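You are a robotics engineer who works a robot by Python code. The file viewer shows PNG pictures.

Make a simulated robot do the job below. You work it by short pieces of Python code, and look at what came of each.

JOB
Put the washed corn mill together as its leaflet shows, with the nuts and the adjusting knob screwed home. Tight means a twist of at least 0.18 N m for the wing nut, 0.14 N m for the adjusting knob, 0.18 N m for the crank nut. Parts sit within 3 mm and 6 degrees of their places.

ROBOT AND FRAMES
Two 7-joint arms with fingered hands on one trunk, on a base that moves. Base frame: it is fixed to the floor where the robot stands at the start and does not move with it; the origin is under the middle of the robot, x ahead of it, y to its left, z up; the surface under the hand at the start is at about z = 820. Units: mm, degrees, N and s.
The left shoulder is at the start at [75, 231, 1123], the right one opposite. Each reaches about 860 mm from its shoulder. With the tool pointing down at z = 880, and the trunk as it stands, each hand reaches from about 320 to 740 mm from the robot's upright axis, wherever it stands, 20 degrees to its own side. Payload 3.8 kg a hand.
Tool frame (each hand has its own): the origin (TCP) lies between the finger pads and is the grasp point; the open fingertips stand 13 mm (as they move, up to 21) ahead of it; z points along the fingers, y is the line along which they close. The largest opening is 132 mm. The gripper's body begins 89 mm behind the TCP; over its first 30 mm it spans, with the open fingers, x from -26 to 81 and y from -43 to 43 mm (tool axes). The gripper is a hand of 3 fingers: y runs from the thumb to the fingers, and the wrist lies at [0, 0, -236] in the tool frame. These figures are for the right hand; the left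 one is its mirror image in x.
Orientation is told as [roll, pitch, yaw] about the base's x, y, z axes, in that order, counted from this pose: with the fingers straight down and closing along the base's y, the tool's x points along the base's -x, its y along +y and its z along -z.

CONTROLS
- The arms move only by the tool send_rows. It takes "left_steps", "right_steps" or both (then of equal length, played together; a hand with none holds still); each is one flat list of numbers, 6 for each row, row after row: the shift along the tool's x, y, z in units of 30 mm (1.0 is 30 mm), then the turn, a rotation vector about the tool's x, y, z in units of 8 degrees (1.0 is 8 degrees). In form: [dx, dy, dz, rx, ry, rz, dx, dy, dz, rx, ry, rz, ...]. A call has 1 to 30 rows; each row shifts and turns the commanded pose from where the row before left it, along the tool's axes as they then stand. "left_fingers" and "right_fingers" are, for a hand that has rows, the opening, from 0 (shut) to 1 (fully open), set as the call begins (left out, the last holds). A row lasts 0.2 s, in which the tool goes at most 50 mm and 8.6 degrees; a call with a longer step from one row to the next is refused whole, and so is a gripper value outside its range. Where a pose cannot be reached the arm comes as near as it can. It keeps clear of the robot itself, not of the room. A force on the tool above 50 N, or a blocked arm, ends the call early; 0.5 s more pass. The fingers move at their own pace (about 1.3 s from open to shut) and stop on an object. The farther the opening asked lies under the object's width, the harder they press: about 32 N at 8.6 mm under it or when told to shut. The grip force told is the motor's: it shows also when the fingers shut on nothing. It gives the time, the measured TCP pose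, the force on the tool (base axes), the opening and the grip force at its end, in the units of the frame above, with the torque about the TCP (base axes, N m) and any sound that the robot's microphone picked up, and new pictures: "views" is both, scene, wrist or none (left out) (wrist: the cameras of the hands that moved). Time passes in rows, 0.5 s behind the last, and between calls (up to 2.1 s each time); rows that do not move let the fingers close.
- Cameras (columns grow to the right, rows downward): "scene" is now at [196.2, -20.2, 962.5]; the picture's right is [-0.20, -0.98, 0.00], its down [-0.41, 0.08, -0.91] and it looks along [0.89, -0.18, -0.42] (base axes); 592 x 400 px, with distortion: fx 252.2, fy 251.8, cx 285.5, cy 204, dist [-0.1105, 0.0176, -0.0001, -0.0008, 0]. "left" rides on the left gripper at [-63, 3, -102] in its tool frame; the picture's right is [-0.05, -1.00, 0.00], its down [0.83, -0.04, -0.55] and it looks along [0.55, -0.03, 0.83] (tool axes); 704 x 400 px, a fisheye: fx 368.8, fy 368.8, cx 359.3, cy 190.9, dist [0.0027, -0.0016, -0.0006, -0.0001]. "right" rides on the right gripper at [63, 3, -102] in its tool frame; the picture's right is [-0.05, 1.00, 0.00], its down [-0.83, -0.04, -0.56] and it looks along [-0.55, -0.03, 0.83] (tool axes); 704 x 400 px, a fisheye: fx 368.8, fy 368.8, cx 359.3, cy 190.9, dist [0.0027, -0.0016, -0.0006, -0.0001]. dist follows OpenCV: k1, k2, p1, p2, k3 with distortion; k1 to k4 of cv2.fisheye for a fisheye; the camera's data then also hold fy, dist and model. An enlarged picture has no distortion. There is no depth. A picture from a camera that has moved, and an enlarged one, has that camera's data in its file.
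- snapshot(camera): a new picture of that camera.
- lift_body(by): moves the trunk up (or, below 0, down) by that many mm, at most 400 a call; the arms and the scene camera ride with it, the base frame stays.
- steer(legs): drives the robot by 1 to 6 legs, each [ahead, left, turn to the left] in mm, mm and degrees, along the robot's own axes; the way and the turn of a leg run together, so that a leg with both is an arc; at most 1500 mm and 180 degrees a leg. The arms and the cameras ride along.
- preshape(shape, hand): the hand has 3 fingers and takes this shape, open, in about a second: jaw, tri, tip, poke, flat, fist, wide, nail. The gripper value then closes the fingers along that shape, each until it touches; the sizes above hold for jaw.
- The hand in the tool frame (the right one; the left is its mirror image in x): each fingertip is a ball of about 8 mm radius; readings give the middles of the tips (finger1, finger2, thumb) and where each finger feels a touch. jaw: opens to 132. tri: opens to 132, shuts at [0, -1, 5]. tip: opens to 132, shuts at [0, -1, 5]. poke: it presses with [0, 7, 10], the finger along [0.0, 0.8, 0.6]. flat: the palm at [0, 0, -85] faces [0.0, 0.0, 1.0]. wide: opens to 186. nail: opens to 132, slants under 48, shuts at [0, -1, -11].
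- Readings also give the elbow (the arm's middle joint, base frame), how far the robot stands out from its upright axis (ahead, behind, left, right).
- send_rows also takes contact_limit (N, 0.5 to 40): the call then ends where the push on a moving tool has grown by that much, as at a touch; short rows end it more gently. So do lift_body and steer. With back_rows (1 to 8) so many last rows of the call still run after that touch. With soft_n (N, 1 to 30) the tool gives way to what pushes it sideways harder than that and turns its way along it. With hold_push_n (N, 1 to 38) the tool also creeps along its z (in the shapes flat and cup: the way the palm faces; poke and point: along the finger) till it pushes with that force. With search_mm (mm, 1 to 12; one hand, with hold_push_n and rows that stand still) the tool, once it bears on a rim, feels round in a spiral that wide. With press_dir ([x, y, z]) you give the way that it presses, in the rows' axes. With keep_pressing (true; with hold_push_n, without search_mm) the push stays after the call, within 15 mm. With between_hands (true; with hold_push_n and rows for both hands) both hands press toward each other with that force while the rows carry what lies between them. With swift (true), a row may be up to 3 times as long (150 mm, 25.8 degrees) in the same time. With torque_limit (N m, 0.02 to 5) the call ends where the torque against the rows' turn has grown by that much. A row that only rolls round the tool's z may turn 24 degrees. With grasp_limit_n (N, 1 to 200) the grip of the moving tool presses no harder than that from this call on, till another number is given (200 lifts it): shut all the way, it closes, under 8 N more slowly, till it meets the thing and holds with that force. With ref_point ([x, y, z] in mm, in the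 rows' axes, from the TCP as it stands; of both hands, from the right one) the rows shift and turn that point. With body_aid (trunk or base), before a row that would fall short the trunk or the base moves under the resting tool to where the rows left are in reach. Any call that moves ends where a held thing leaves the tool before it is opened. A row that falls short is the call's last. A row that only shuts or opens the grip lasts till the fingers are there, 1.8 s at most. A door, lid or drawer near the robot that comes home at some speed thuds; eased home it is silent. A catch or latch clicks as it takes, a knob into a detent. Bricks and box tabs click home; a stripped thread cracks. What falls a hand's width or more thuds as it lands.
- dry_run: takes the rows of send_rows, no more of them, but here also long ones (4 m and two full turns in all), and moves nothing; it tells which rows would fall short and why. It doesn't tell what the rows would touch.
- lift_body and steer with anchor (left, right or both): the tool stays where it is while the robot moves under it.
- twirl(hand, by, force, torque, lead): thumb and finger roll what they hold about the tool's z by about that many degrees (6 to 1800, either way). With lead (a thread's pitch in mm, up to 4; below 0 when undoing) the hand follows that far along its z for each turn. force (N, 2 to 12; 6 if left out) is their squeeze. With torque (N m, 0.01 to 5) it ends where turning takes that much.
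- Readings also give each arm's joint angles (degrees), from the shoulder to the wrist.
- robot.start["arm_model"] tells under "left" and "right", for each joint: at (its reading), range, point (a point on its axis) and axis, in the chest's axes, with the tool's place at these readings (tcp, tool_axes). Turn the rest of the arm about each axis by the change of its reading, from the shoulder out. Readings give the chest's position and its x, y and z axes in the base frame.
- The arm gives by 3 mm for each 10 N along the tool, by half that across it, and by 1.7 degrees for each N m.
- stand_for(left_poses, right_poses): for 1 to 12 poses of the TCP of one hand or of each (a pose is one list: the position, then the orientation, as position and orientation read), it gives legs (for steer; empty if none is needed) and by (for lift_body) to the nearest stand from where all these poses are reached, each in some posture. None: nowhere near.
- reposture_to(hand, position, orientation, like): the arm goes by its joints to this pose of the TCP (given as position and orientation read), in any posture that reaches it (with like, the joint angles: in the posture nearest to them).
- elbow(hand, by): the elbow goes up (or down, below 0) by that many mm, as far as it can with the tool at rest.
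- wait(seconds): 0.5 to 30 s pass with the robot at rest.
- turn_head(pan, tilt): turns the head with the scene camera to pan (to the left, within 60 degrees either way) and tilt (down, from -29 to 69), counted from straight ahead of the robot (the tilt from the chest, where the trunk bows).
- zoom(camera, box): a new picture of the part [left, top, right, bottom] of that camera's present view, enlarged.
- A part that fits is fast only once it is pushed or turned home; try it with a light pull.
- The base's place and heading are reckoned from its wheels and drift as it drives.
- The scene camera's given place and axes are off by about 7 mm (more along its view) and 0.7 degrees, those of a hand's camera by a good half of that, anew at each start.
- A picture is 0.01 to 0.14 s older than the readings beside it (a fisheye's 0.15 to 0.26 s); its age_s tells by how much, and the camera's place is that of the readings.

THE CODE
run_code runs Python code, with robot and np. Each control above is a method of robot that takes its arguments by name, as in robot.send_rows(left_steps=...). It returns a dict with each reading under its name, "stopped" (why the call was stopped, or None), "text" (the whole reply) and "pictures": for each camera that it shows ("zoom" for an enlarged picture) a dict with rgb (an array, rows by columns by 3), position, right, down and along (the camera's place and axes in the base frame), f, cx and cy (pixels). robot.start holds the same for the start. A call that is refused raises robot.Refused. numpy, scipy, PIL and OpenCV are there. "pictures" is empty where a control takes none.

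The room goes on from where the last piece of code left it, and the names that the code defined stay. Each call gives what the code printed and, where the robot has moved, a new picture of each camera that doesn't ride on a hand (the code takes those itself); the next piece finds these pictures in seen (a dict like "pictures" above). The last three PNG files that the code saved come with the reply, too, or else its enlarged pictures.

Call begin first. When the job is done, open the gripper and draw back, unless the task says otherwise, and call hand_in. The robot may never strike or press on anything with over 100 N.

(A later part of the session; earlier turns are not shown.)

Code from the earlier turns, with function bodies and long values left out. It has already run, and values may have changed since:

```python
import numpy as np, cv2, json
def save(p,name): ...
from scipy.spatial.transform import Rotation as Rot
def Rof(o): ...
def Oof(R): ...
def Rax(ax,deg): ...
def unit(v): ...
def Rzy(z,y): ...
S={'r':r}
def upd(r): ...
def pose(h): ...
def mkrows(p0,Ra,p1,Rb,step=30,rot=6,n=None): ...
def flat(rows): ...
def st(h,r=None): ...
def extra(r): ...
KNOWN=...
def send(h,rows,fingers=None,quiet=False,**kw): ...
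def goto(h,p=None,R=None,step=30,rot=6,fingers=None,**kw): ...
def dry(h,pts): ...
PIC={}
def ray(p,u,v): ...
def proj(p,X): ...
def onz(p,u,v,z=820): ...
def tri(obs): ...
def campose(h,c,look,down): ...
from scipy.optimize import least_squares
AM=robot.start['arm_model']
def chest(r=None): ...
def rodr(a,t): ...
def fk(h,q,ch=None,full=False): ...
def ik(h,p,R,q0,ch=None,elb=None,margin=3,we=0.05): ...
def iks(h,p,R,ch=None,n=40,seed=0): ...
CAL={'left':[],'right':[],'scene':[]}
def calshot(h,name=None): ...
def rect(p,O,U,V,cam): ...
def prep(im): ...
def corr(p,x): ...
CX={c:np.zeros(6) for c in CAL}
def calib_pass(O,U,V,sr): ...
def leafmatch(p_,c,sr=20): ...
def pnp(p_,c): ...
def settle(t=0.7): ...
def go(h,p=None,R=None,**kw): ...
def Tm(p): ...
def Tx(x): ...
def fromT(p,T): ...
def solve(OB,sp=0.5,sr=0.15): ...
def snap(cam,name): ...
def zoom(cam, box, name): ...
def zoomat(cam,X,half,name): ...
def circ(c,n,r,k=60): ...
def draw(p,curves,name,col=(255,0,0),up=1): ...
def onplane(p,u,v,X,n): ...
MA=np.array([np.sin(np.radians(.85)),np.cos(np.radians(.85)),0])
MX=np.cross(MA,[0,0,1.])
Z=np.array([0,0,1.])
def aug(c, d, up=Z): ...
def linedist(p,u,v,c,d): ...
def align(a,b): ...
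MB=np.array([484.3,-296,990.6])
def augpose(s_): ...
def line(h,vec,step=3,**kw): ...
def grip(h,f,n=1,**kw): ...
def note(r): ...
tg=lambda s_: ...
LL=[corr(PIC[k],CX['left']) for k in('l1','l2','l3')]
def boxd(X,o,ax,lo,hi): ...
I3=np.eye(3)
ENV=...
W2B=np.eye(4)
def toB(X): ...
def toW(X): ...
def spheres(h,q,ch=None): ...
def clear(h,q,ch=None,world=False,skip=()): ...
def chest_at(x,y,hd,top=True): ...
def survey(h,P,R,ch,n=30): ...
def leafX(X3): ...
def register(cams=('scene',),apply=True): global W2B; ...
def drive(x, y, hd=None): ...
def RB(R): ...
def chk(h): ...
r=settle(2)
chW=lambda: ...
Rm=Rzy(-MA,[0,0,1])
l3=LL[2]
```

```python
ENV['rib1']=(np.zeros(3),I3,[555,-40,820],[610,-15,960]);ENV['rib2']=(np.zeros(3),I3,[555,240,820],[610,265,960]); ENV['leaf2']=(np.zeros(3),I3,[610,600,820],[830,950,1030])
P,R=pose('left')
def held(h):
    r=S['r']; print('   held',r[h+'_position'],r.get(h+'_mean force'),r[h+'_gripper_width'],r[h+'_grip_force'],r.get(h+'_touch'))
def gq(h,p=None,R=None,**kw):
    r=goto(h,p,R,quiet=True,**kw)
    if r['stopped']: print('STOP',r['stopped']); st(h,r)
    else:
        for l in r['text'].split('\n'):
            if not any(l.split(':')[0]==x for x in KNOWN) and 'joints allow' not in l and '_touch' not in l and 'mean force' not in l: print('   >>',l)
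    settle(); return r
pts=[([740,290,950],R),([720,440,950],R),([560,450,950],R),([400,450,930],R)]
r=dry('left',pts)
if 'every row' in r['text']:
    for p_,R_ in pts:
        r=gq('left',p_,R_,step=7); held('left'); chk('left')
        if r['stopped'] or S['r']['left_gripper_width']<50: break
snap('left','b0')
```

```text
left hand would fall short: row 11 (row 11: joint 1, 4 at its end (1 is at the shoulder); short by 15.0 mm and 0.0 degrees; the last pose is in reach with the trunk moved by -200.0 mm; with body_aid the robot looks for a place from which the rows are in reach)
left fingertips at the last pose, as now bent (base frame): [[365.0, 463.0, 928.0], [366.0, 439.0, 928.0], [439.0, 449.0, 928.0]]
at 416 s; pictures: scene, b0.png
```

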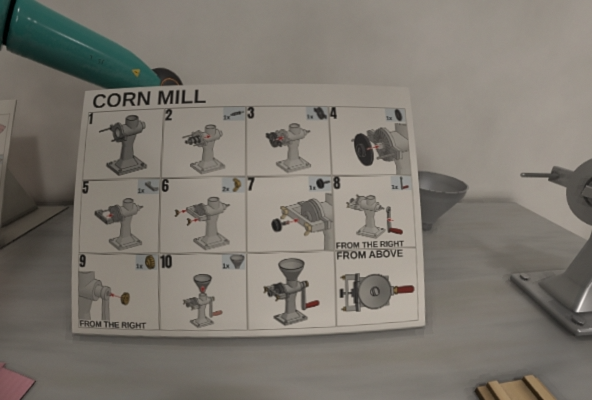

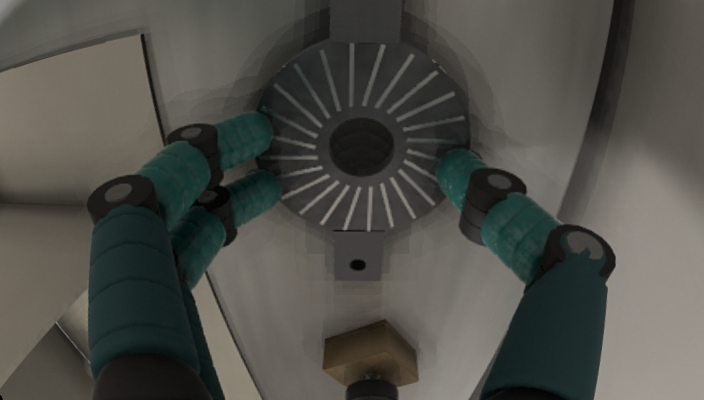

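```python
pts=[([740,290,950],R),([720,440,950],R),([600,450,950],R),([490,450,900],R)]
r=dry('left',pts)
if 'every row' in r['text']:
    for p_,R_ in pts:
        r=gq('left',p_,R_,step=7); held('left'); chk('left')
        if r['stopped'] or S['r']['left_gripper_width']<50: break
snap('left','b0')
```

```text
every row is in reach
left fingertips at the last pose, as now bent (base frame): [[455.0, 464.0, 898.0], [456.0, 439.0, 898.0], [529.0, 449.0, 897.0]]
   held [739.8, 291.2, 951.8] [0.12, 0.12, -2.66] 56.3 20.0 [[-7.1, 37.0, 14.1], [6.6, 35.1, 14.1], [-3.9, -41.9, 12.4]]
  q [87.9, 80.2, -91.2, 77.6, -74.3, 76.8, 40.6] elbow [512.8, 467.8, 1249.6] clear (61.0, 'wall', 'fore')
   held [723.1, 440.2, 950.5] [-0.2, 0.09, -2.45] 56.3 20.1 [[-7.4, 36.5, 14.1], [7.1, 35.2, 13.6], [-3.9, -43.1, 13.5]]
  q [83.1, 96.8, -93.6, 80.3, -71.5, 74.0, 24.8] elbow [458.1, 542.6, 1263.6] clear (78.5, 'wall', 'fore')
   held [598.6, 448.8, 947.2] [-0.22, 0.06, -2.67] 56.3 20.0 [[-7.2, 37.0, 14.3], [7.1, 35.1, 14.3], [-4.6, -42.1, 12.1]]
  q [79.5, 116.3, -92.8, 112.2, -76.5, 67.7, 36.6] elbow [368.3, 601.6, 1292.0] clear (70.1, 'leaf2', 'cam')
   held [491.1, 449.5, 903.3] [-0.15, -0.16, -2.59] 56.3 20.0 [[-6.6, 37.0, 14.3], [7.5, 35.0, 14.0], [-3.8, -41.8, 13.4]]
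  q [75.3, 126.6, -101.7, 133.3, -88.7, 55.8, 47.0] elbow [313.8, 617.1, 1308.3] clear (103.0, 'leaf', 'wrist')
at 436 s; pictures: scene, b0.png
```

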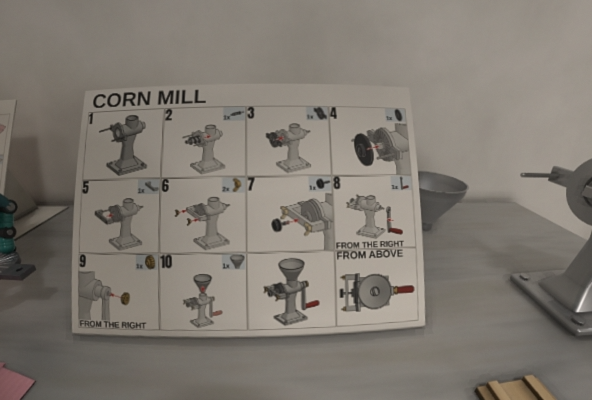

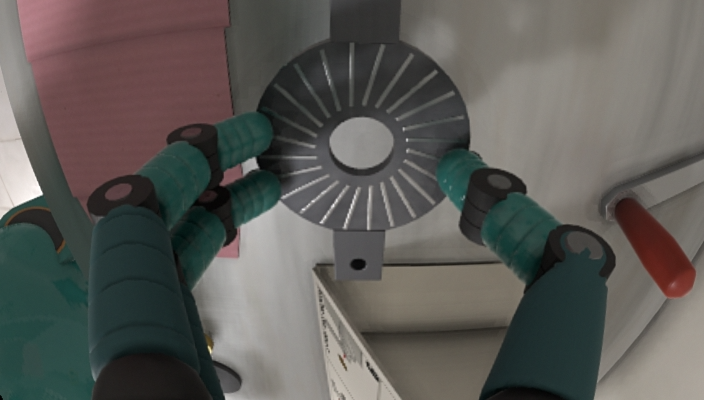

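```python
def survey(h,P,R,ch,n=24,skip=()):
    qs=iks(h,P,R,ch,n); rg=np.array(AM[h]['range'])
    L=[]
    for q in qs:
        sp=spheres(h,q,ch); X=np.array([s_[0] for s_ in sp if s_[2] in('upper',)]+[s_[0] for s_ in sp if s_[2]=='fore'][:5]); 
        arm=min((boxd(X,*b)-48).min() for k,b in ENV.items())
        L.append((clear(h,q,ch,True,skip),round(arm),int(np.min(np.minimum(q-rg[:,0],rg[:,1]-q))),q.round().astype(int).tolist(),fk(h,q,ch,True)[2][3].round().tolist()))
    L.sort(key=lambda a:-min(a[1]/3,a[2])); return L
for stand in[(0,0,0,True),(0,-100,0,True),(0,0,0,False),(-40,-100,0,False),(0,0,-15,True)]:
    ch=chest_at(*stand); print(stand)
    for s_ in(95,22):
        L=survey('left',MB+MA*s_,Rm,ch); [print('  ',s_,l) for l in L[:2]]
```

```text
(0, 0, 0, True)
   95 ((19.5, 'leaf', 'fore'), 101, 38, [91, 22, -108, 68, 56, 44, 35], [345.0, 239.0, 1156.0])
   95 ((19.5, 'leaf', 'fore'), 101, 39, [91, 23, -108, 68, 55, 44, 36], [345.0, 240.0, 1155.0])
   22 ((21.4, 'leaf', 'fore'), 98, 34, [86, 11, -96, 55, 40, 38, 46], [334.0, 185.0, 1117.0])
   22 ((21.4, 'leaf', 'fore'), 103, 32, [93, 10, -110, 55, 60, 44, 38], [337.0, 168.0, 1146.0])
(0, -100, 0, True)
   95 ((19.5, 'leaf', 'fore'), 106, 43, [86, 38, -103, 78, 43, 46, 39], [332.0, 230.0, 1154.0])
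   95 ((19.5, 'leaf', 'fore'), 103, 54, [79, 39, -93, 78, 29, 42, 47], [323.0, 243.0, 1127.0])
   22 ((21.4, 'leaf', 'fore'), 104, 37, [91, 26, -109, 72, 56, 46, 34], [345.0, 161.0, 1162.0])
   22 ((21.4, 'leaf', 'fore'), 103, 40, [90, 27, -107, 72, 53, 44, 36], [344.0, 166.0, 1156.0])
(0, 0, 0, False)
   95 ((19.5, 'leaf', 'fore'), 80, 35, [120, 37, -111, 93, 74, 37, 21], [399.0, 270.0, 1153.0])
   95 ((19.5, 'leaf', 'fore'), 72, 47, [112, 39, -99, 93, 61, 29, 28], [398.0, 291.0, 1115.0])
   22 ((21.4, 'leaf', 'fore'), 70, 48, [113, 27, -98, 83, 65, 26, 27], [403.0, 225.0, 1106.0])
   22 ((21.4, 'leaf', 'fore'), 70, 49, [113, 27, -98, 83, 65, 26, 27], [403.0, 225.0, 1105.0])
(-40, -100, 0, False)
   95 ((19.5, 'leaf', 'fore'), 98, 32, [113, 51, -105, 91, -131, -40, -140], [341.0, 252.0, 1134.0])
   95 ((19.5, 'leaf', 'fore'), 94, 51, [106, 52, -96, 91, 38, 36, 48], [337.0, 264.0, 1108.0])
   22 ((21.4, 'leaf', 'fore'), 92, 41, [115, 40, -106, 86, 57, 37, 36], [358.0, 192.0, 1131.0])
   22 ((21.4, 'leaf', 'fore'), 91, 30, [113, 40, -102, 86, -127, -35, -142], [357.0, 197.0, 1122.0])
(0, 0, -15, True)
   95 ((19.5, 'leaf', 'fore'), 77, 50, [80, 45, -97, 87, 56, 33, 24], [399.0, 277.0, 1142.0])
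   95 ((19.5, 'leaf', 'fore'), 76, 53, [78, 45, -93, 87, 52, 31, 26], [397.0, 282.0, 1133.0])
   22 ((21.4, 'leaf', 'fore'), 80, 41, [88, 32, -105, 77, 71, 36, 19], [405.0, 197.0, 1156.0])
   22 ((21.4, 'leaf', 'fore'), 77, 47, [84, 33, -99, 77, 64, 33, 22], [403.0, 207.0, 1140.0])
at 436 s; pictures: none, as the robot has not moved
```

```python
drive(0,131); held('left')
drive(0,-80); held('left')
bh=S['r']['robot x, y, heading'][2]
r=upd(robot.steer(legs=[[0.,0.,-bh]],anchor='left')); note(r); settle(); held('left'); print(S['r']['robot x, y, heading']); chk('left'); st('right')
upd(robot.turn_head(pan=15,tilt=25)); settle(); register()
```

```text
>> left_touch: [[-6.9, 36.8, 15.1], [6.6, 35.2, 13.9], [-4.6, -41.9, 12.4]]
at [1.8, 135.5, -29.1] None
   held [400.6, 451.7, 902.1] [0.15, 0.19, -2.53] 56.3 19.8 [[-7.4, 36.3, 13.7], [7.3, 34.3, 13.8], [-4.8, -41.8, 12.5]]
   >> left_touch: [[-7.4, 36.6, 13.9], [7.5, 35.6, 13.9], [-4.6, -42.2, 13.3]]
at [-3.2, -84.5, -29.1] None
   held [398.1, 236.1, 903.0] [-0.05, 0.16, -2.64] 56.3 20.0 [[-7.8, 37.2, 14.4], [6.2, 35.5, 14.2], [-5.0, -41.5, 13.2]]
   >> left_touch: [[-7.4, 36.6, 14.2], [7.0, 34.7, 14.0], [-5.7, -42.1, 13.0]]
   held [399.4, 232.5, 905.0] [-0.19, 0.08, -2.87] 56.3 20.3 [[-6.8, 37.5, 13.9], [7.7, 35.1, 14.2], [-5.0, -41.9, 12.4]]
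[-0.4, -84.2, -0.6]
  q [86.1, 82.4, -91.0, 113.0, -86.0, 69.4, 46.0] elbow [196.7, 422.2, 1246.5] clear (117.9, 'leaf', 'wrist')
right p [340.1, -354.4, 1101.9] o [-1.6, -9.8, 109.3] F [0.6, -0.2, -0.3] T [0.01, 0.0, 0.0] w 131.6 g 0.2 | stop: None
register [ 0.94 -2.09  0.03  0.02] n 125 med 0.05
at 449 s; pictures: scene
```

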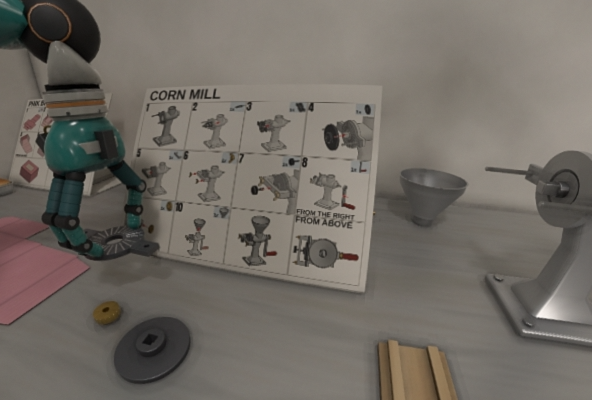

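```python
def MBb(): return toB(MB)
MAb=W2B[:3,:3]@MA; MXb=W2B[:3,:3]@MX
Rm=Rzy(-MAb,[0,0,1])
pts=[([400,120,920],Rof([0,0,135])),([400,30,920],Rof([0,0,180])),([405,-20,950],Rax([1,0,0],-45)@Rof([0,0,180])),([420,-100,985],Rm),(MBb()+MAb*100,Rm)]
r=dry('left',pts)
if 'every row' in r['text']:
    for p_,R_ in pts[:4]:
        r=gq('left',p_,R_,step=8,rot=3); held('left'); chk('left')
        if r['stopped'] or S['r']['left_gripper_width']<50: break
snap('left','b0')
```

```text
every row is in reach
left fingertips at the last pose, as now bent (base frame): [[476.0, -203.0, 1027.0], [500.0, -203.0, 1025.0], [488.0, -202.0, 953.0]]
   held [402.4, 119.9, 920.9] [0.32, 0.14, -2.57] 56.3 20.2 [[-7.3, 36.6, 13.5], [6.6, 35.0, 14.6], [-5.6, -41.1, 13.2]]
  q [91.7, 68.2, -89.6, 115.9, -87.7, 72.7, 111.5] elbow [259.5, 366.7, 1245.2] clear (129.1, 'leaf', 'wrist')
   held [399.7, 31.4, 920.0] [-0.02, 0.05, -2.63] 56.3 20.0 [[-7.3, 36.9, 14.0], [7.4, 34.7, 13.3], [-4.1, -41.3, 12.8]]
  q [95.0, 54.3, -88.9, 112.5, -87.5, 73.8, 167.2] elbow [308.3, 304.1, 1238.0] clear (132.3, 'leaf', 'wrist')
   held [405.4, -21.0, 949.9] [-0.3, -0.09, -2.35] 56.2 19.9 [[-6.9, 36.1, 14.5], [6.9, 34.6, 14.3], [-5.1, -43.2, 12.8]]
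  q [73.1, 68.2, -73.2, 114.1, -67.6, 41.4, 137.4] elbow [243.1, 389.3, 1176.9] clear (122.3, 'leaf', 'wrist')
   held [418.9, -99.2, 985.5] [-0.11, -0.06, -2.74] 56.0 20.2 [[-6.8, 35.4, 13.6], [6.5, 33.7, 14.0], [-5.2, -43.1, 13.4]]
  q [41.0, 45.2, -44.7, 98.0, -35.1, 42.4, 90.8] elbow [203.9, 344.5, 1000.1] clear (74.6, 'leaf', 'fore')
at 467 s; pictures: scene, b0.png
```

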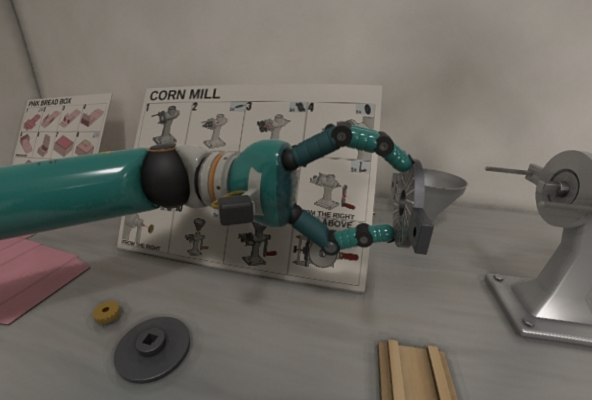

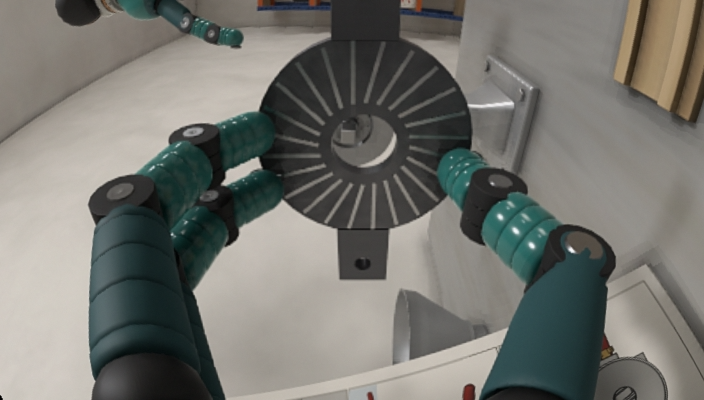

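```python
r=dry('right',[(toB([484,-340,1100]),Rof([0,0,90]))])
if 'every row' in r['text']: gq('right',toB([420,-345,1110]),Rof([0,0,90]),step=15); gq('right',toB([484,-340,1100]),Rof([0,0,90]),step=15); chk('right')
gq('left',MBb()+MAb*150,Rm,step=8); gq('left',MBb()+MAb*95,Rm,step=6,contact_limit=5); held('left'); chk('left'); st('left')
upd(robot.turn_head(pan=-25,tilt=20)); settle()
zoomat('right',MBb()+MAb*65,125,'f_r'); zoomat('scene',MBb()+MAb*55,65,'f_s'); zoom('left',[180,0,540,330],'f_l')
```

```text
every row is in reach
right fingertips at the last pose, as now bent (base frame): [[410.0, -354.0, 1103.0], [410.0, -330.0, 1103.0], [559.0, -342.0, 1104.0]]
  q [92.6, 65.1, -60.8, 88.9, 99.6, -104.2, -134.1] elbow [264.0, -527.8, 1259.2] clear (140.1, 'mill', 'cam')
   held [485.8, -204.2, 991.8] [0.02, 0.19, -2.02] 56.0 20.1 [[-6.7, 36.0, 13.8], [6.7, 33.5, 14.0], [-5.4, -43.2, 13.5]]
  q [55.4, 28.4, -50.0, 76.5, -36.3, 42.4, 90.4] elbow [275.6, 239.5, 1007.2] clear (19.1, 'leaf', 'fore')
left p [485.8, -204.2, 991.8] o [89.9, 0.0, 179.0] F [0.6, -0.3, -2.0] T [0.08, 0.01, 0.02] w 56.0 g 20.1 | stop: None
at 481 s; pictures: scene, f_r.png, f_s.png, f_l.png
```

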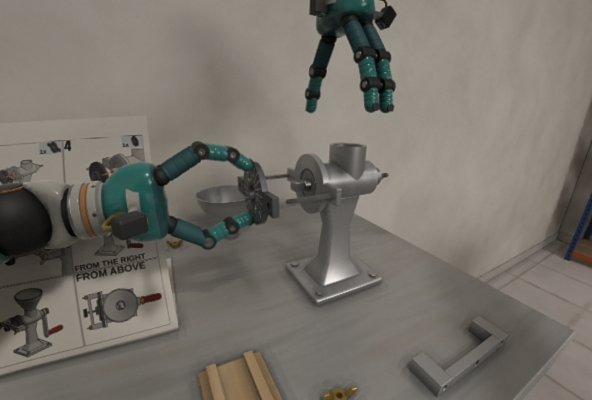

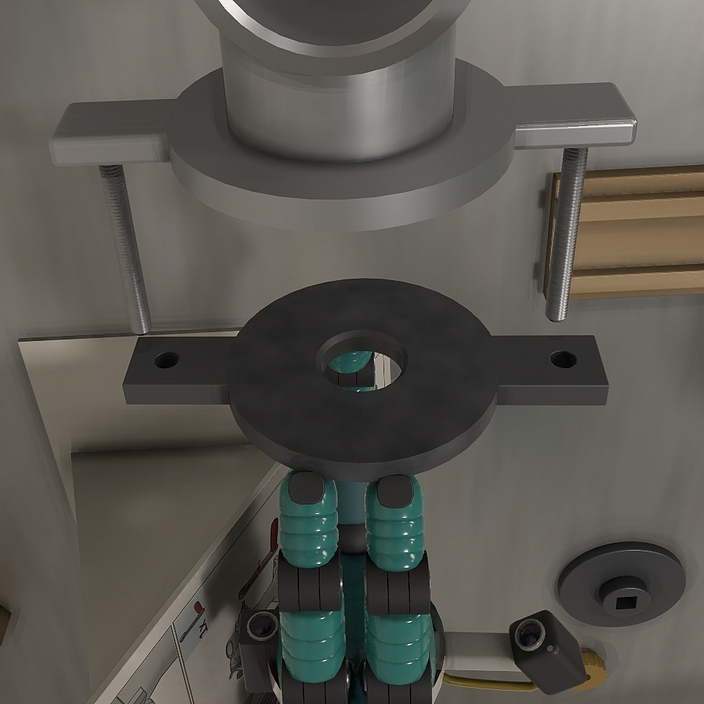

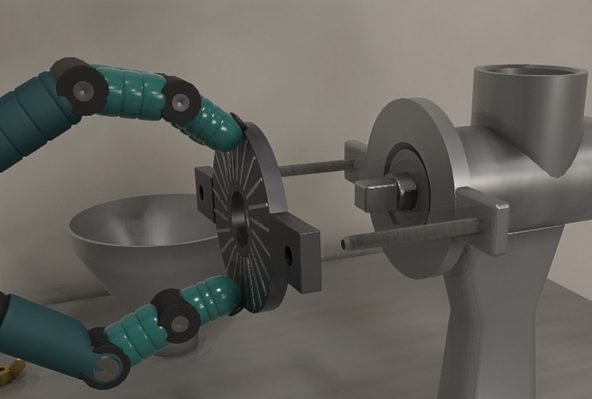

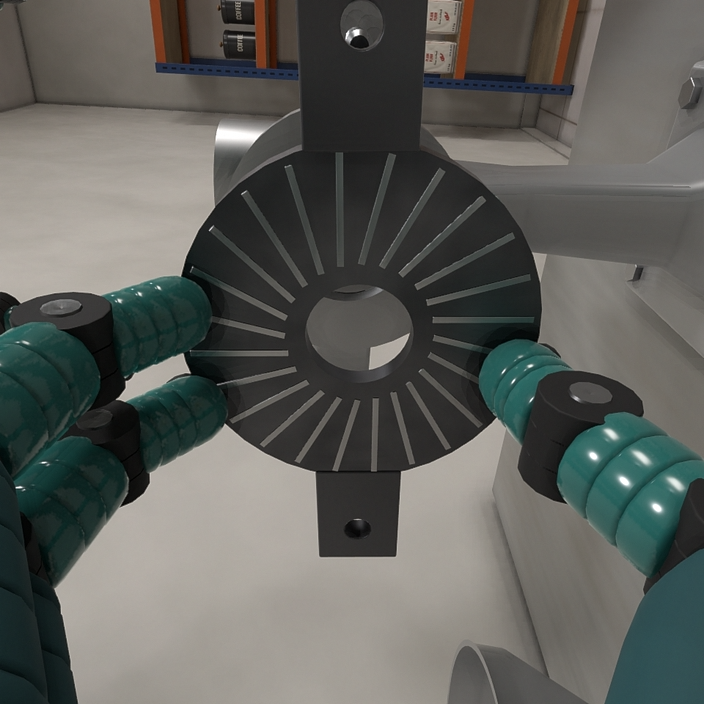

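```python
fr,fs,fl=PIC['f_r'],PIC['f_s'],PIC['f_l']
Fm=np.column_stack([MXb,MAb,Z])   # mill axes: x away from robot, y out of the flange, z up
def fitrigid(obs,x0,org,F,extra_=None):
    def f(x):
        Rr=Rot.from_rotvec(np.radians(x[3:6])).as_matrix(); out=[]
        for p,L,u,v in obs:
            X=org+F@(x[:3]+Rr@np.array(L,float)); o,d=ray(p,u,v); out.append(np.cross(X-o,d))
        return np.concatenate(out)
    s=least_squares(f,np.array(x0,float)); print('fit',s.x,'res',np.linalg.norm(s.fun.reshape(-1,3),axis=1)); return s.x
ob=[(fr,[58,0,0],167,359.5),(fr,[-58,0,0],564,359),(fr,[0,0,0],363,361),(fr,[69,0,11],122.5,384),(fr,[-69,0,11],608,384),(fr,[69,0,-11],138,337),(fr,[-69,0,-11],594,336),
    (fs,[-58,8,0],289,256),(fs,[58,8,0],201,193),(fs,[0,8,0],240,224),(fs,[-69,0,11],320,232),(fs,[-69,0,-11],321,290),
    (fl,[-58,8,0],362.5,25),(fl,[58,8,0],358,528),(fl,[0,8,0],359.5,335)]
xb=fitrigid(ob,[0,76,0,0,0,0],MBb(),Fm)
ob2=[(fr,[58,60,0],140,332),(fr,[-58,60,0],556,318),(fs,[-58,60,0],344,244),(fl,[-58,60,0],359,41),(fs,[-58,0,0],478,226),(fs,[58,0,0],351,164),(fr,[69,0,11],52,163),(fr,[-69,0,11],636,140)]
xs=fitrigid(ob2,[0,0,0,0,0,0],MBb(),Fm)
print(tri([(fr,556,318),(fs,344,244),(fl,359,41)]),MBb()+Fm@[-58,60,0])
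```

```text
fit [-4.61 76.48 -2.89 -1.94  2.81  0.52] res [0.73 0.87 1.29 0.2  0.85 1.42 1.78 1.14 1.   2.74 1.15 0.29 0.69 0.81
 0.55]
fit [-0.24  1.21 -1.04  1.26 -0.35  0.37] res [0.9  0.8  1.04 0.66 0.09 0.22 0.11 0.34]
(array([ 427.23, -236.46,  990.44]), [0.96, 0.82, 0.44]) [ 428.23 -237.27  990.6 ]
at 481 s; pictures: none, as the robot has not moved
```

```python
def joint(obsA,obsB,x0,npar=0,par0=(),sp=1.2,sr=0.25,sig=0.2,prior=None):
    """obsA: mill points (pic,local,u,v); obsB: part points (pic, local or fn(par), u,v). Returns part pose in mill axes."""
    pics=[]
    for o in obsA+obsB:
        if not any(o[0] is p for p in pics): pics.append(o[0])
    org=MBb()
    def f(x):
        Rr=Rot.from_rotvec(np.radians(x[3:6])).as_matrix(); par=x[6:6+npar]; cam=x[6+npar:].reshape(-1,6); out=[]
        pc=[corr(p,c) for p,c in zip(pics,cam)]
        for k,(p,L,u,v) in enumerate(obsA+obsB):
            L=np.array(L(par) if callable(L) else L,float)
            X=org+Fm@(L if k<len(obsA) else x[:3]+Rr@L)
            o,d=ray(pc[[p is q for q in pics].index(True)],u,v); out.append(np.cross(X-o,d)/sig)
        ex=[(cam/np.array([sp]*3+[sr]*3)).ravel()]
        if prior is not None: ex.append(np.atleast_1d(prior(x)))
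        return np.concatenate(out+ex)
    s=least_squares(f,np.r_[x0,par0,np.zeros(6*len(pics))],loss='soft_l1',f_scale=2)
    n=len(obsA+obsB); sd=np.sqrt(np.diag(np.linalg.pinv(s.jac.T@s.jac)))
    print('pose',s.x[:6],'sd',sd[:6],'par',s.x[6:6+npar]); print('res',np.linalg.norm(s.fun[:3*n].reshape(-1,3),axis=1)*sig); print('cams',s.x[6+npar:].reshape(-1,6))
    return s.x[:6]
ob=[(fr,[58,0,0],167,359.5),(fr,[-58,0,0],564,359),(fr,[0,0,0],363,361),(fr,[69,0,11],122.5,384),(fr,[-69,0,11],608,384),(fr,[69,0,-11],138,337),(fr,[-69,0,-11],594,336),
    (fs,lambda t:[-58,t[0],0],289,256),(fs,lambda t:[58,t[0],0],201,193),(fs,lambda t:[0,t[1],0],240,224),(fs,[-69,0,11],320,232),(fs,[-69,0,-11],321,290),
    (fl,lambda t:[-58,t[0],0],362.5,25),(fl,lambda t:[58,t[0],0],358,528),(fl,lambda t:[0,t[1],0],359.5,335)]
xb=joint(ob2,ob,xb,2,[8,8])
```

```text
pose [-3.77 75.99 -3.25  0.95  3.07  0.21] sd [0.17 0.21 0.19 0.56 0.13 0.14] par [7.19 6.51]
res [0.67 0.32 0.34 0.38 0.45 0.4  0.31 0.5  0.13 0.28 0.51 0.32 0.54 0.14
 0.2  0.11 0.31 1.76 0.26 0.76 0.33 0.04 0.05]
cams [[-0.29  2.25 -0.54  0.79 -0.01  0.2 ]
 [-3.41 -0.62 -2.42  0.03  0.64 -0.15]
 [-0.44 -0.04  0.64 -0.13 -0.01 -0.11]]
at 481 s; pictures: none, as the robot has not moved
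```

```python
GR={}
def setgrip(h,x):
    P,R=pose(h); Rp=Fm@Rot.from_rotvec(np.radians(x[3:6])).as_matrix(); Pp=MBb()+Fm@np.array(x[:3]); GR[h]=(R.T@(Pp-P),R.T@Rp); print('in tool',GR[h][0])
def tcpfor(h,xyz,rv=(0,0,0)):
    Rp=Fm@Rot.from_rotvec(np.radians(rv)).as_matrix(); Pp=MBb()+Fm@np.array(xyz,float); R=Rp@GR[h][1].T; return Pp-R@GR[h][0],R
def partpose(h):
    P,R=pose(h); return np.r_[Fm.T@(P+R@GR[h][0]-MBb()),Rot.from_matrix(Fm.T@R@GR[h][1]).as_rotvec(degrees=True)]
setgrip('left',xb)
gq('left',*tcpfor('left',[0,65,0]),step=2,rot=0.7,contact_limit=4); print(partpose('left')); held('left')
zoomat('right',MBb()+MAb*55,115,'f_r'); zoomat('scene',MBb()+MAb*55,50,'f_s'); zoom('left',[280,0,440,100],'f_l')
```

```text
in tool [-2.8  -4.42 17.93]
[ 1.04 66.07 -1.    0.04  0.27  0.39]
   held [490.2, -214.1, 993.9] [0.09, -0.18, -2.37] 56.0 19.9 [[-6.5, 36.6, 14.5], [6.9, 33.4, 14.0], [-6.0, -42.9, 14.0]]
at 483 s; pictures: scene, f_r.png, f_s.png, f_l.png
```

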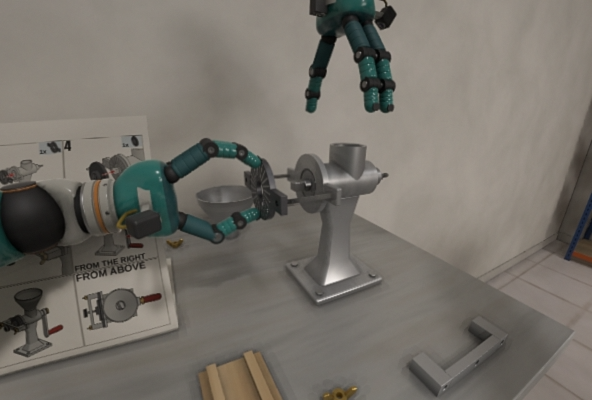

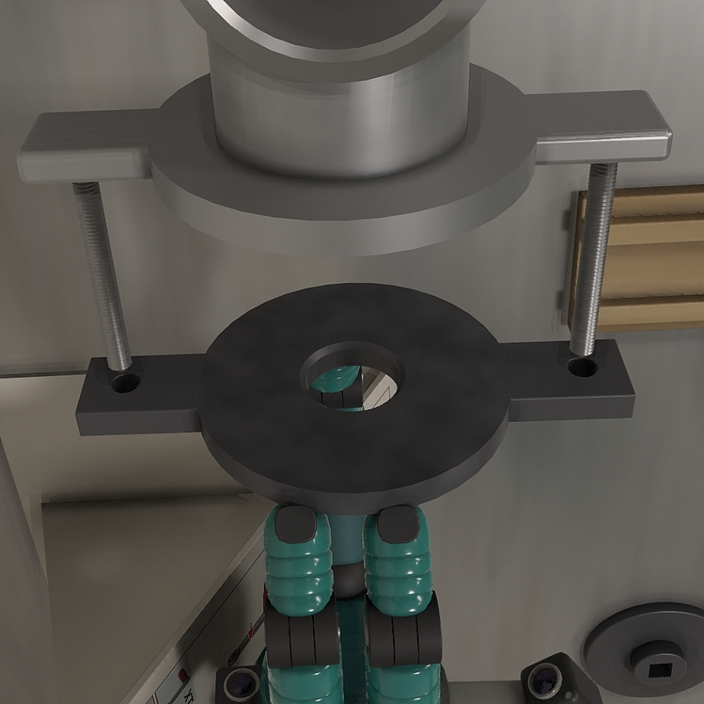

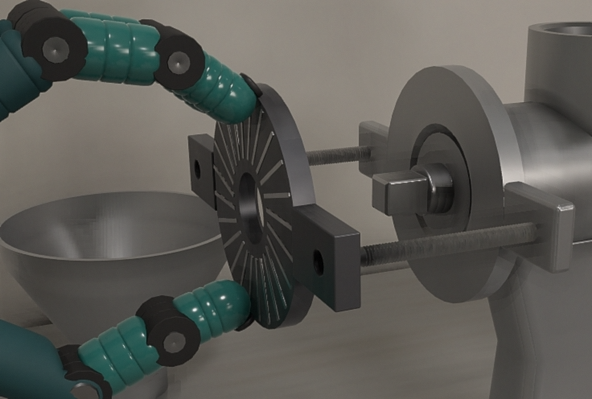

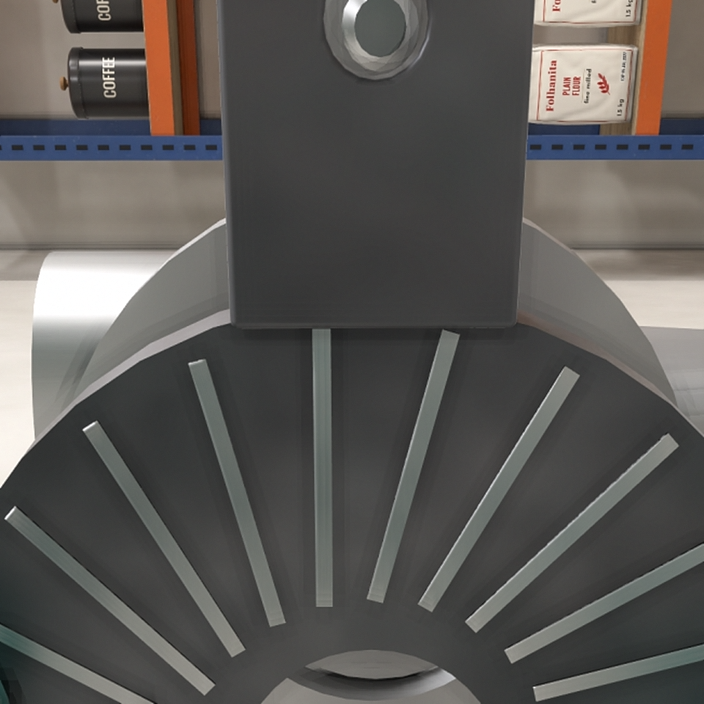

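```python
def mv(h,vec,step=2,**kw):
    P,R=pose(h); r=send(h,mkrows(P,R,P+np.array(vec,float),R,step),quiet=True,**kw); f1=r[h+'_force']
    r2=settle(); print('  ',h,'stop' if r['stopped'] else 'done','F',f1,'->',r2[h+'_mean force'],'T',r2[h+'_ft_torque'],'w',r2[h+'_gripper_width'],'g',r2[h+'_grip_force'],'part',partpose(h) if h in GR else r2[h+'_position'])
    for l in r['text'].split('\n'):
        if not any(l.split(':')[0]==x for x in KNOWN) and 'joints allow' not in l and '_touch' not in l and 'mean force' not in l and 'as much as was asked' not in l: print('   >>',l)
    return r
r=mv('left',-MAb*14,step=1,contact_limit=4)
zoomat('right',MBb()+MAb*45,115,'f_r'); zoomat('scene',MBb()+MAb*45,50,'f_s')
```

```text
left done F [-0.5, 0.4, -2.2] -> [0.27, -0.07, -2.79] T [0.07, -0.06, -0.01] w 56.4 g 19.7 part [ 0.64 52.67 -0.63  0.14  0.27  0.39]
at 487 s; pictures: scene, f_r.png, f_s.png
```

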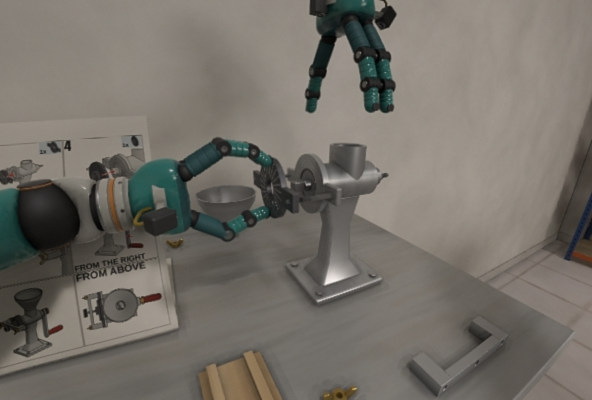

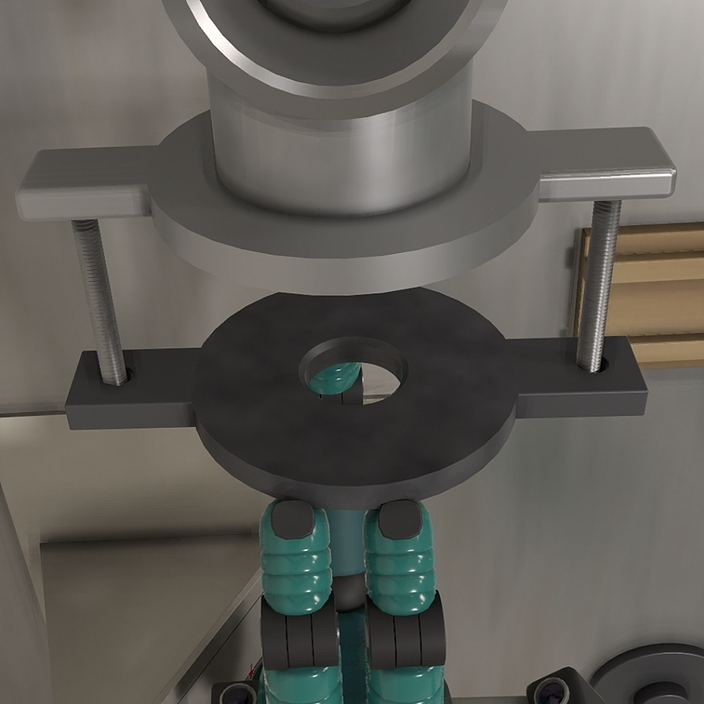

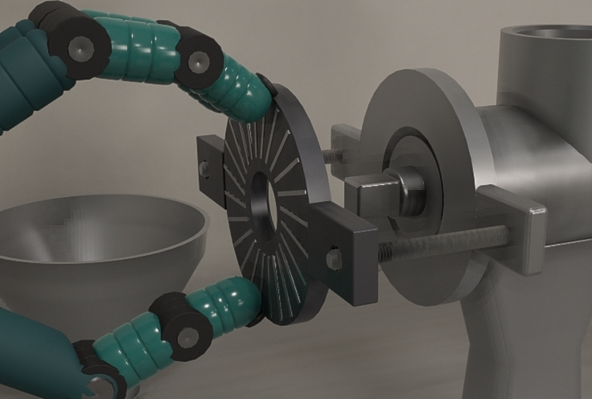

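```python
r=mv('left',-MAb*25,step=2,contact_limit=5)
if not r['stopped']: r=mv('left',-MAb*22,step=1.5,contact_limit=5)
if not r['stopped']: r=mv('left',-MAb*12,step=0.7,contact_limit=7)
zoomat('right',MBb()+MAb*25,115,'f_r'); zoomat('scene',MBb()+MAb*25,50,'f_s')
```

```text
left done F [0.8, -0.1, -3.9] -> [0.65, 0.16, -4.36] T [0.09, -0.11, -0.01] w 55.9 g 20.3 part [ 1.18 28.38 -0.34  0.14  0.07  0.29]
   left done F [1.7, 1.7, -2.5] -> [1.97, 1.44, -3.58] T [0.02, -0.15, 0.03] w 55.9 g 20.2 part [ 0.94  6.27 -0.54  0.14 -0.03  0.4 ]
   left stop F [1.1, 3.0, -1.9] -> [1.06, 2.99, -1.89] T [0.12, -0.11, 0.02] w 56.0 g 19.8 part [ 0.74  2.79 -0.38  0.24 -0.23  0.2 ]
at 498 s; pictures: scene, f_r.png, f_s.png
```

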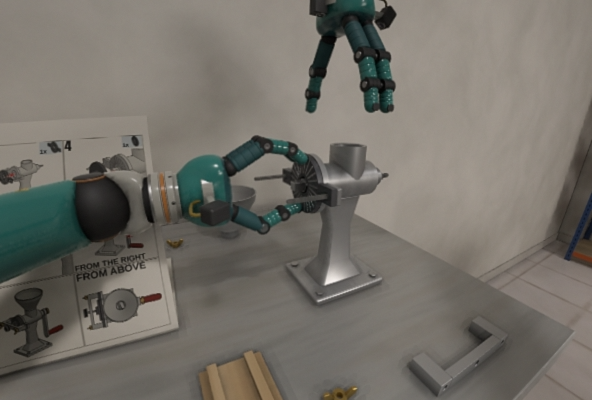

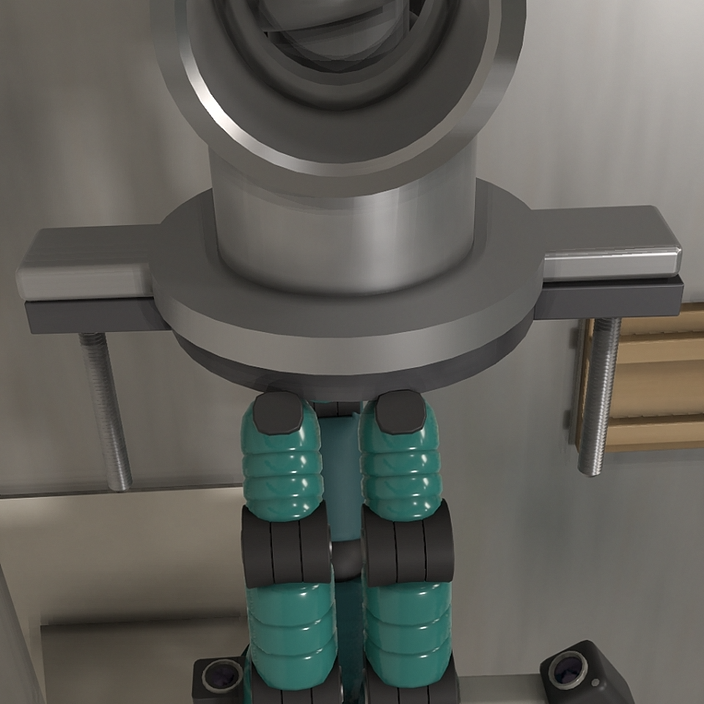

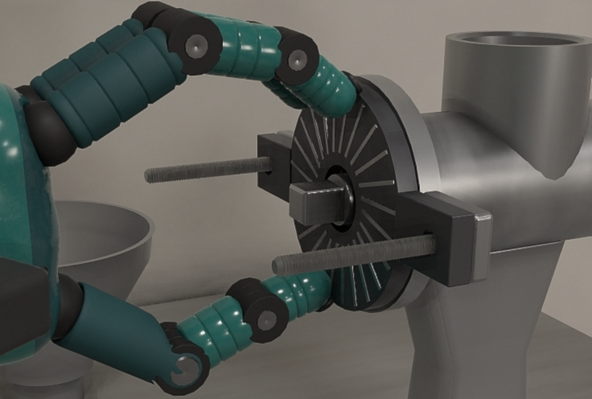

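```python
r=upd(robot.send_rows(left_steps=[0.]*6*8,hold_push_n=8)); print(r['left_mean force'],partpose('left'))
zoomat('right',MBb()+MAb*15,115,'f_r')
mv('left',MAb*2,step=1)
grip('left',0.72); settle(); st('left')
mv('left',MAb*70,step=6); 
zoomat('scene',MBb()+MAb*15,45,'f_s'); zoomat('left',MBb()+MAb*15,90,'f_l')
```

```text
[0.19, 7.12, -2.95] [ 0.85  2.6  -0.32  0.34 -0.23  0.21]
   left done F [1.2, 3.8, -1.5] -> [1.29, 4.14, -1.97] T [0.22, -0.12, 0.0] w 55.8 g 20.8 part [ 0.75  2.59 -0.42  0.34 -0.23  0.21]
left p [488.2, -279.2, 995.4] o [90.5, 3.3, 179.0] F [0.6, 0.5, -0.2] T [-0.03, 0.03, 0.02] w 94.3 g 0.1 | stop: None
   left done F [0.3, -0.7, -0.1] -> [0.11, 0.21, 0.08] T [-0.01, -0.04, 0.01] w 94.3 g 0.0 part [ 0.12 70.26 -0.14 -0.16  0.17  0.18]
at 507 s; pictures: scene, f_r.png, f_s.png, f_l.png
```

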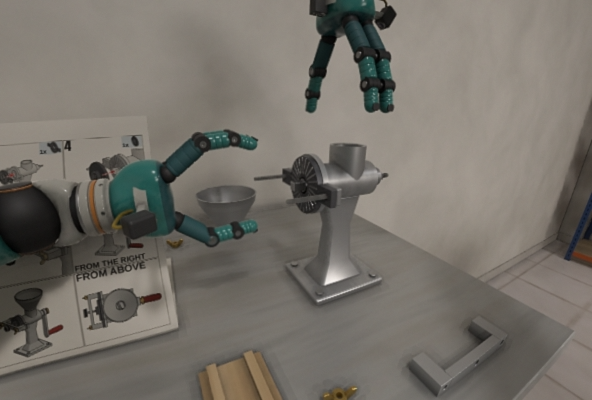

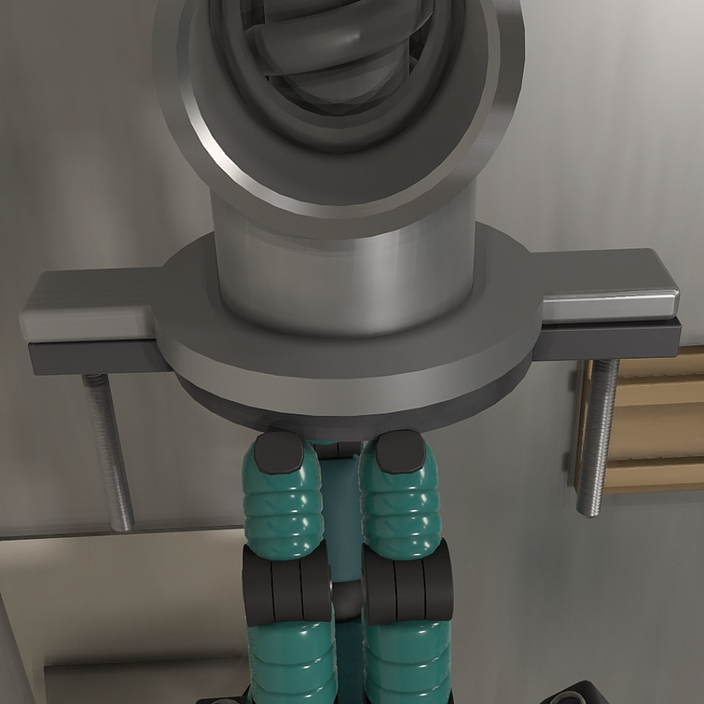

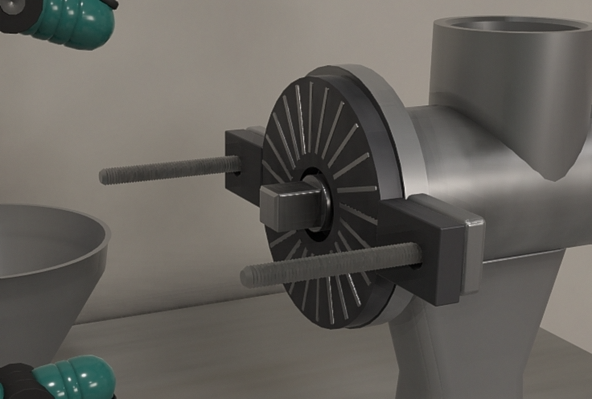

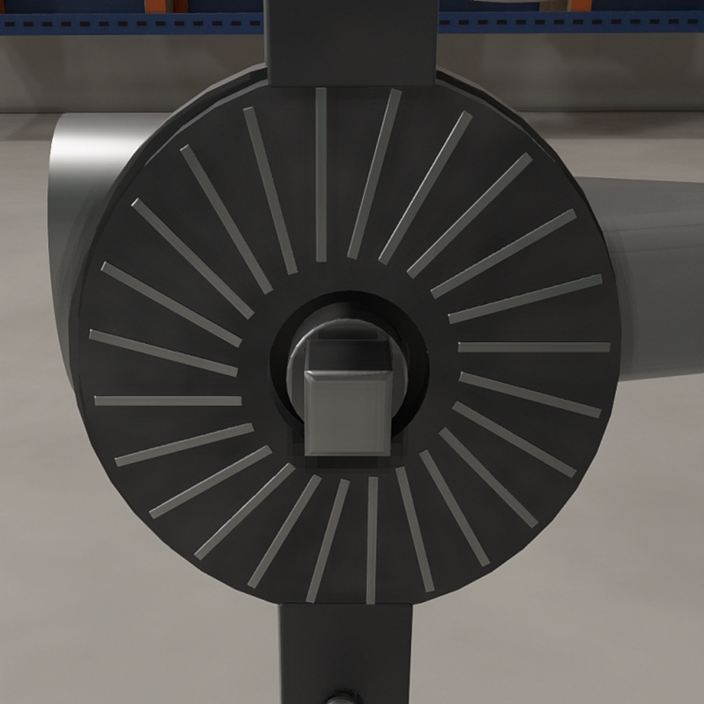

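```python
pts=[([420,-100,990],Rm),([400,0,980],Rax([1,0,0],-45)@Rof([0,0,180])),([350,125,940],Rof([0,0,170])),([320,150,920],Rof([0,0,150]))]
r=dry('left',pts)
if 'every row' in r['text']:
    for p_,R_ in pts: gq('left',p_,R_,step=15,rot=5)
    chk('left')
snap('left','b0'); zoomat('left',toB([322,125,830]),85,'t1')
upd(robot.turn_head(pan=50,tilt=50)); settle(); zoomat('scene',toB([328,160,830]),65,'t_s')
```

```text
every row is in reach
left fingertips at the last pose, as now bent (base frame): [[282.0, 108.0, 916.0], [303.0, 97.0, 916.0], [349.0, 200.0, 917.0]]
  q [85.9, 79.9, -86.3, 133.8, -92.3, 72.8, 132.4] elbow [207.7, 414.7, 1245.2] clear (199.4, 'leaf', 'wrist')
at 521 s; pictures: scene, b0.png, t1.png, t_s.png
```

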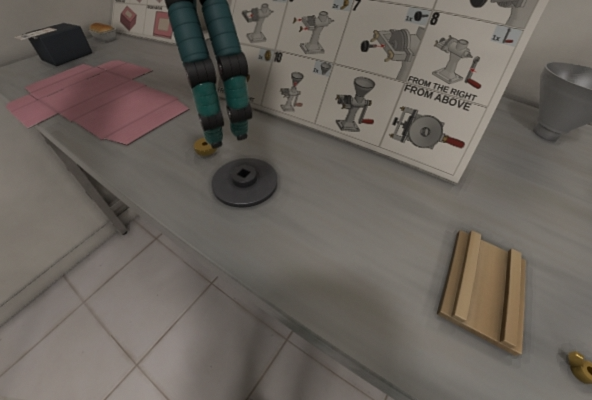

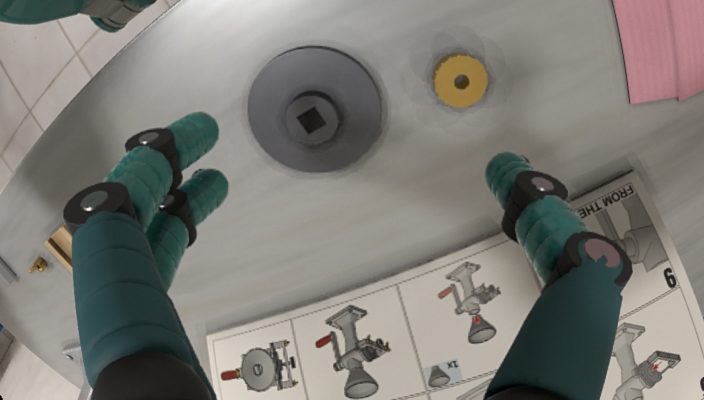

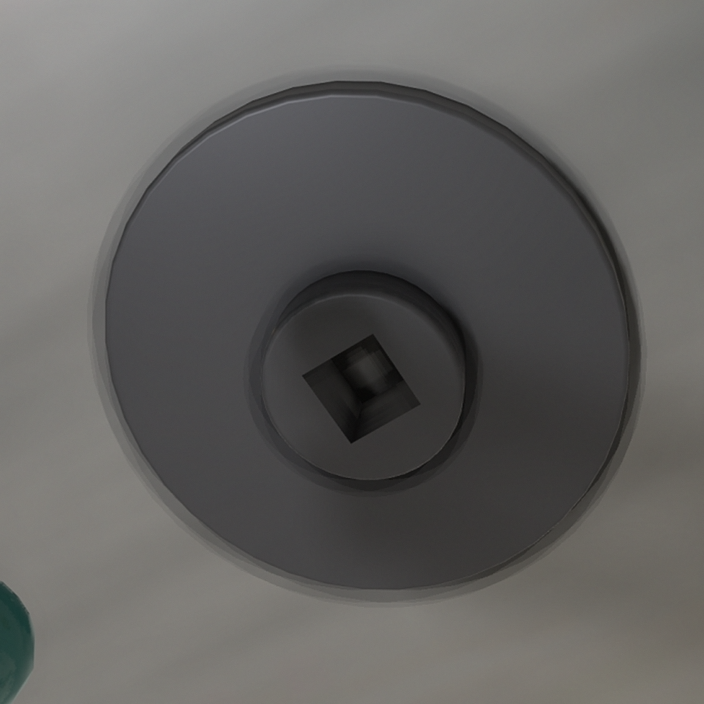

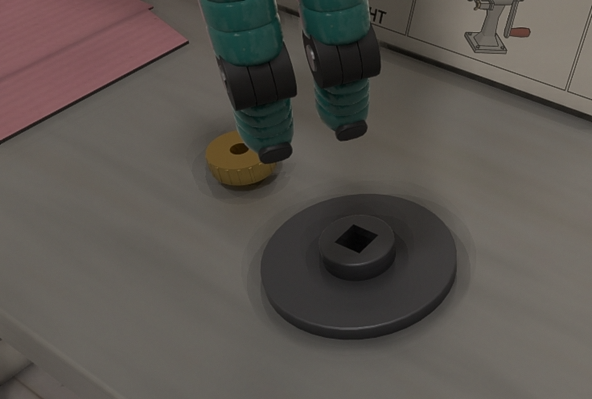

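```python
t1,ts=PIC['t1'],PIC['t_s']
cs=[(302,375),(373,334),(420,404),(352,443)]
C=[onz(t1,u,v,838) for u,v in cs]; print(C)
ss=[(335,240),(354,223),(378,235),(358,254)]
print([onz(ts,u,v,838) for u,v in ss])
print(tri([(t1,362,389),(ts,356,238)]))
print('hub',onz(t1,263,385,838),onz(t1,465,385,838),'disc',onz(t1,106,320,827),onz(t1,627,340,827))
print('hub side',onplane(ts,357,262,onz(ts,357,262,837),[0.6,0.8,0]),onplane(ts,357,280,onz(ts,357,262,837),[0.6,0.8,0]))
print('nut',tri([(PIC['b0'],461,82),(ts,239,149)]))
```

```text
[array([315.28, 116.75, 838.  ]), array([314.75, 129.1 , 838.  ]), array([327.05, 129.66, 838.  ]), array([327.74, 117.51, 838.  ])]
[array([314.05, 125.14, 838.  ]), array([325.93, 125.48, 838.  ]), array([325.8 , 112.99, 838.  ]), array([313.02, 112.52, 838.  ])]
(array([322.35, 122.11, 834.25]), [0.1, 0.1])
hub [313.95 110.87 838.  ] [327.52 136.97 838.  ] disc [297.32  91.56 827.  ] [336.19 159.54 827.  ]
hub side [310.13 110.75 837.  ] [309.18 111.47 827.51]
nut (array([339.73, 206.67, 832.47]), [0.07, 0.07])
at 521 s; pictures: none, as the robot has not moved
```

```python
C=np.array([onz(t1,u,v,835.5) for u,v in cs]); tc=C.mean(0)
e=(C[2]-C[1])+(C[3]-C[0]); e2=(C[1]-C[0])+(C[2]-C[3]); a1=np.degrees(np.arctan2(e[1],e[0])); a2=np.degrees(np.arctan2(-e2[0],e2[1])); print(tc,a1,a2)
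Rg=Rof([0,0,90+(a1+a2)/2])
grip('left',0.33)
r=dry('left',[([tc[0],tc[1],880],Rg),([tc[0],tc[1],838],Rg)])
gq('left',[tc[0],tc[1],880],Rg,step=8,rot=5); chk('left'); print(S['r']['left_fingertips'])
Rg=Rg@Rax([1,0,0],-1.0)
gq('left',[tc[0],tc[1],852],Rg,step=5,contact_limit=5); st('left')
zoomat('left',tc,110,'t2')
```

```text
[321.96 122.47 835.5 ] 3.0602799373976017 2.8420633219368945
every row is in reach
left fingertips at the last pose, as now bent (base frame): [[292.0, 134.0, 832.0], [294.0, 110.0, 832.0], [352.0, 125.0, 833.0]]
  q [85.1, 71.9, -91.0, 131.8, -99.0, 69.8, 82.8] elbow [242.5, 390.1, 1225.4] clear (178.5, 'leaf', 'wrist')
[[-12.5, 28.5, 4.7], [12.0, 28.5, 5.1], [-0.2, -31.9, 3.7]]
left p [320.8, 121.3, 850.7] o [0.8, -0.1, 92.7] F [-0.1, -0.2, 0.3] T [0.0, -0.02, 0.02] w 43.6 g 0.0 | stop: None
at 529 s; pictures: scene, t2.png
```

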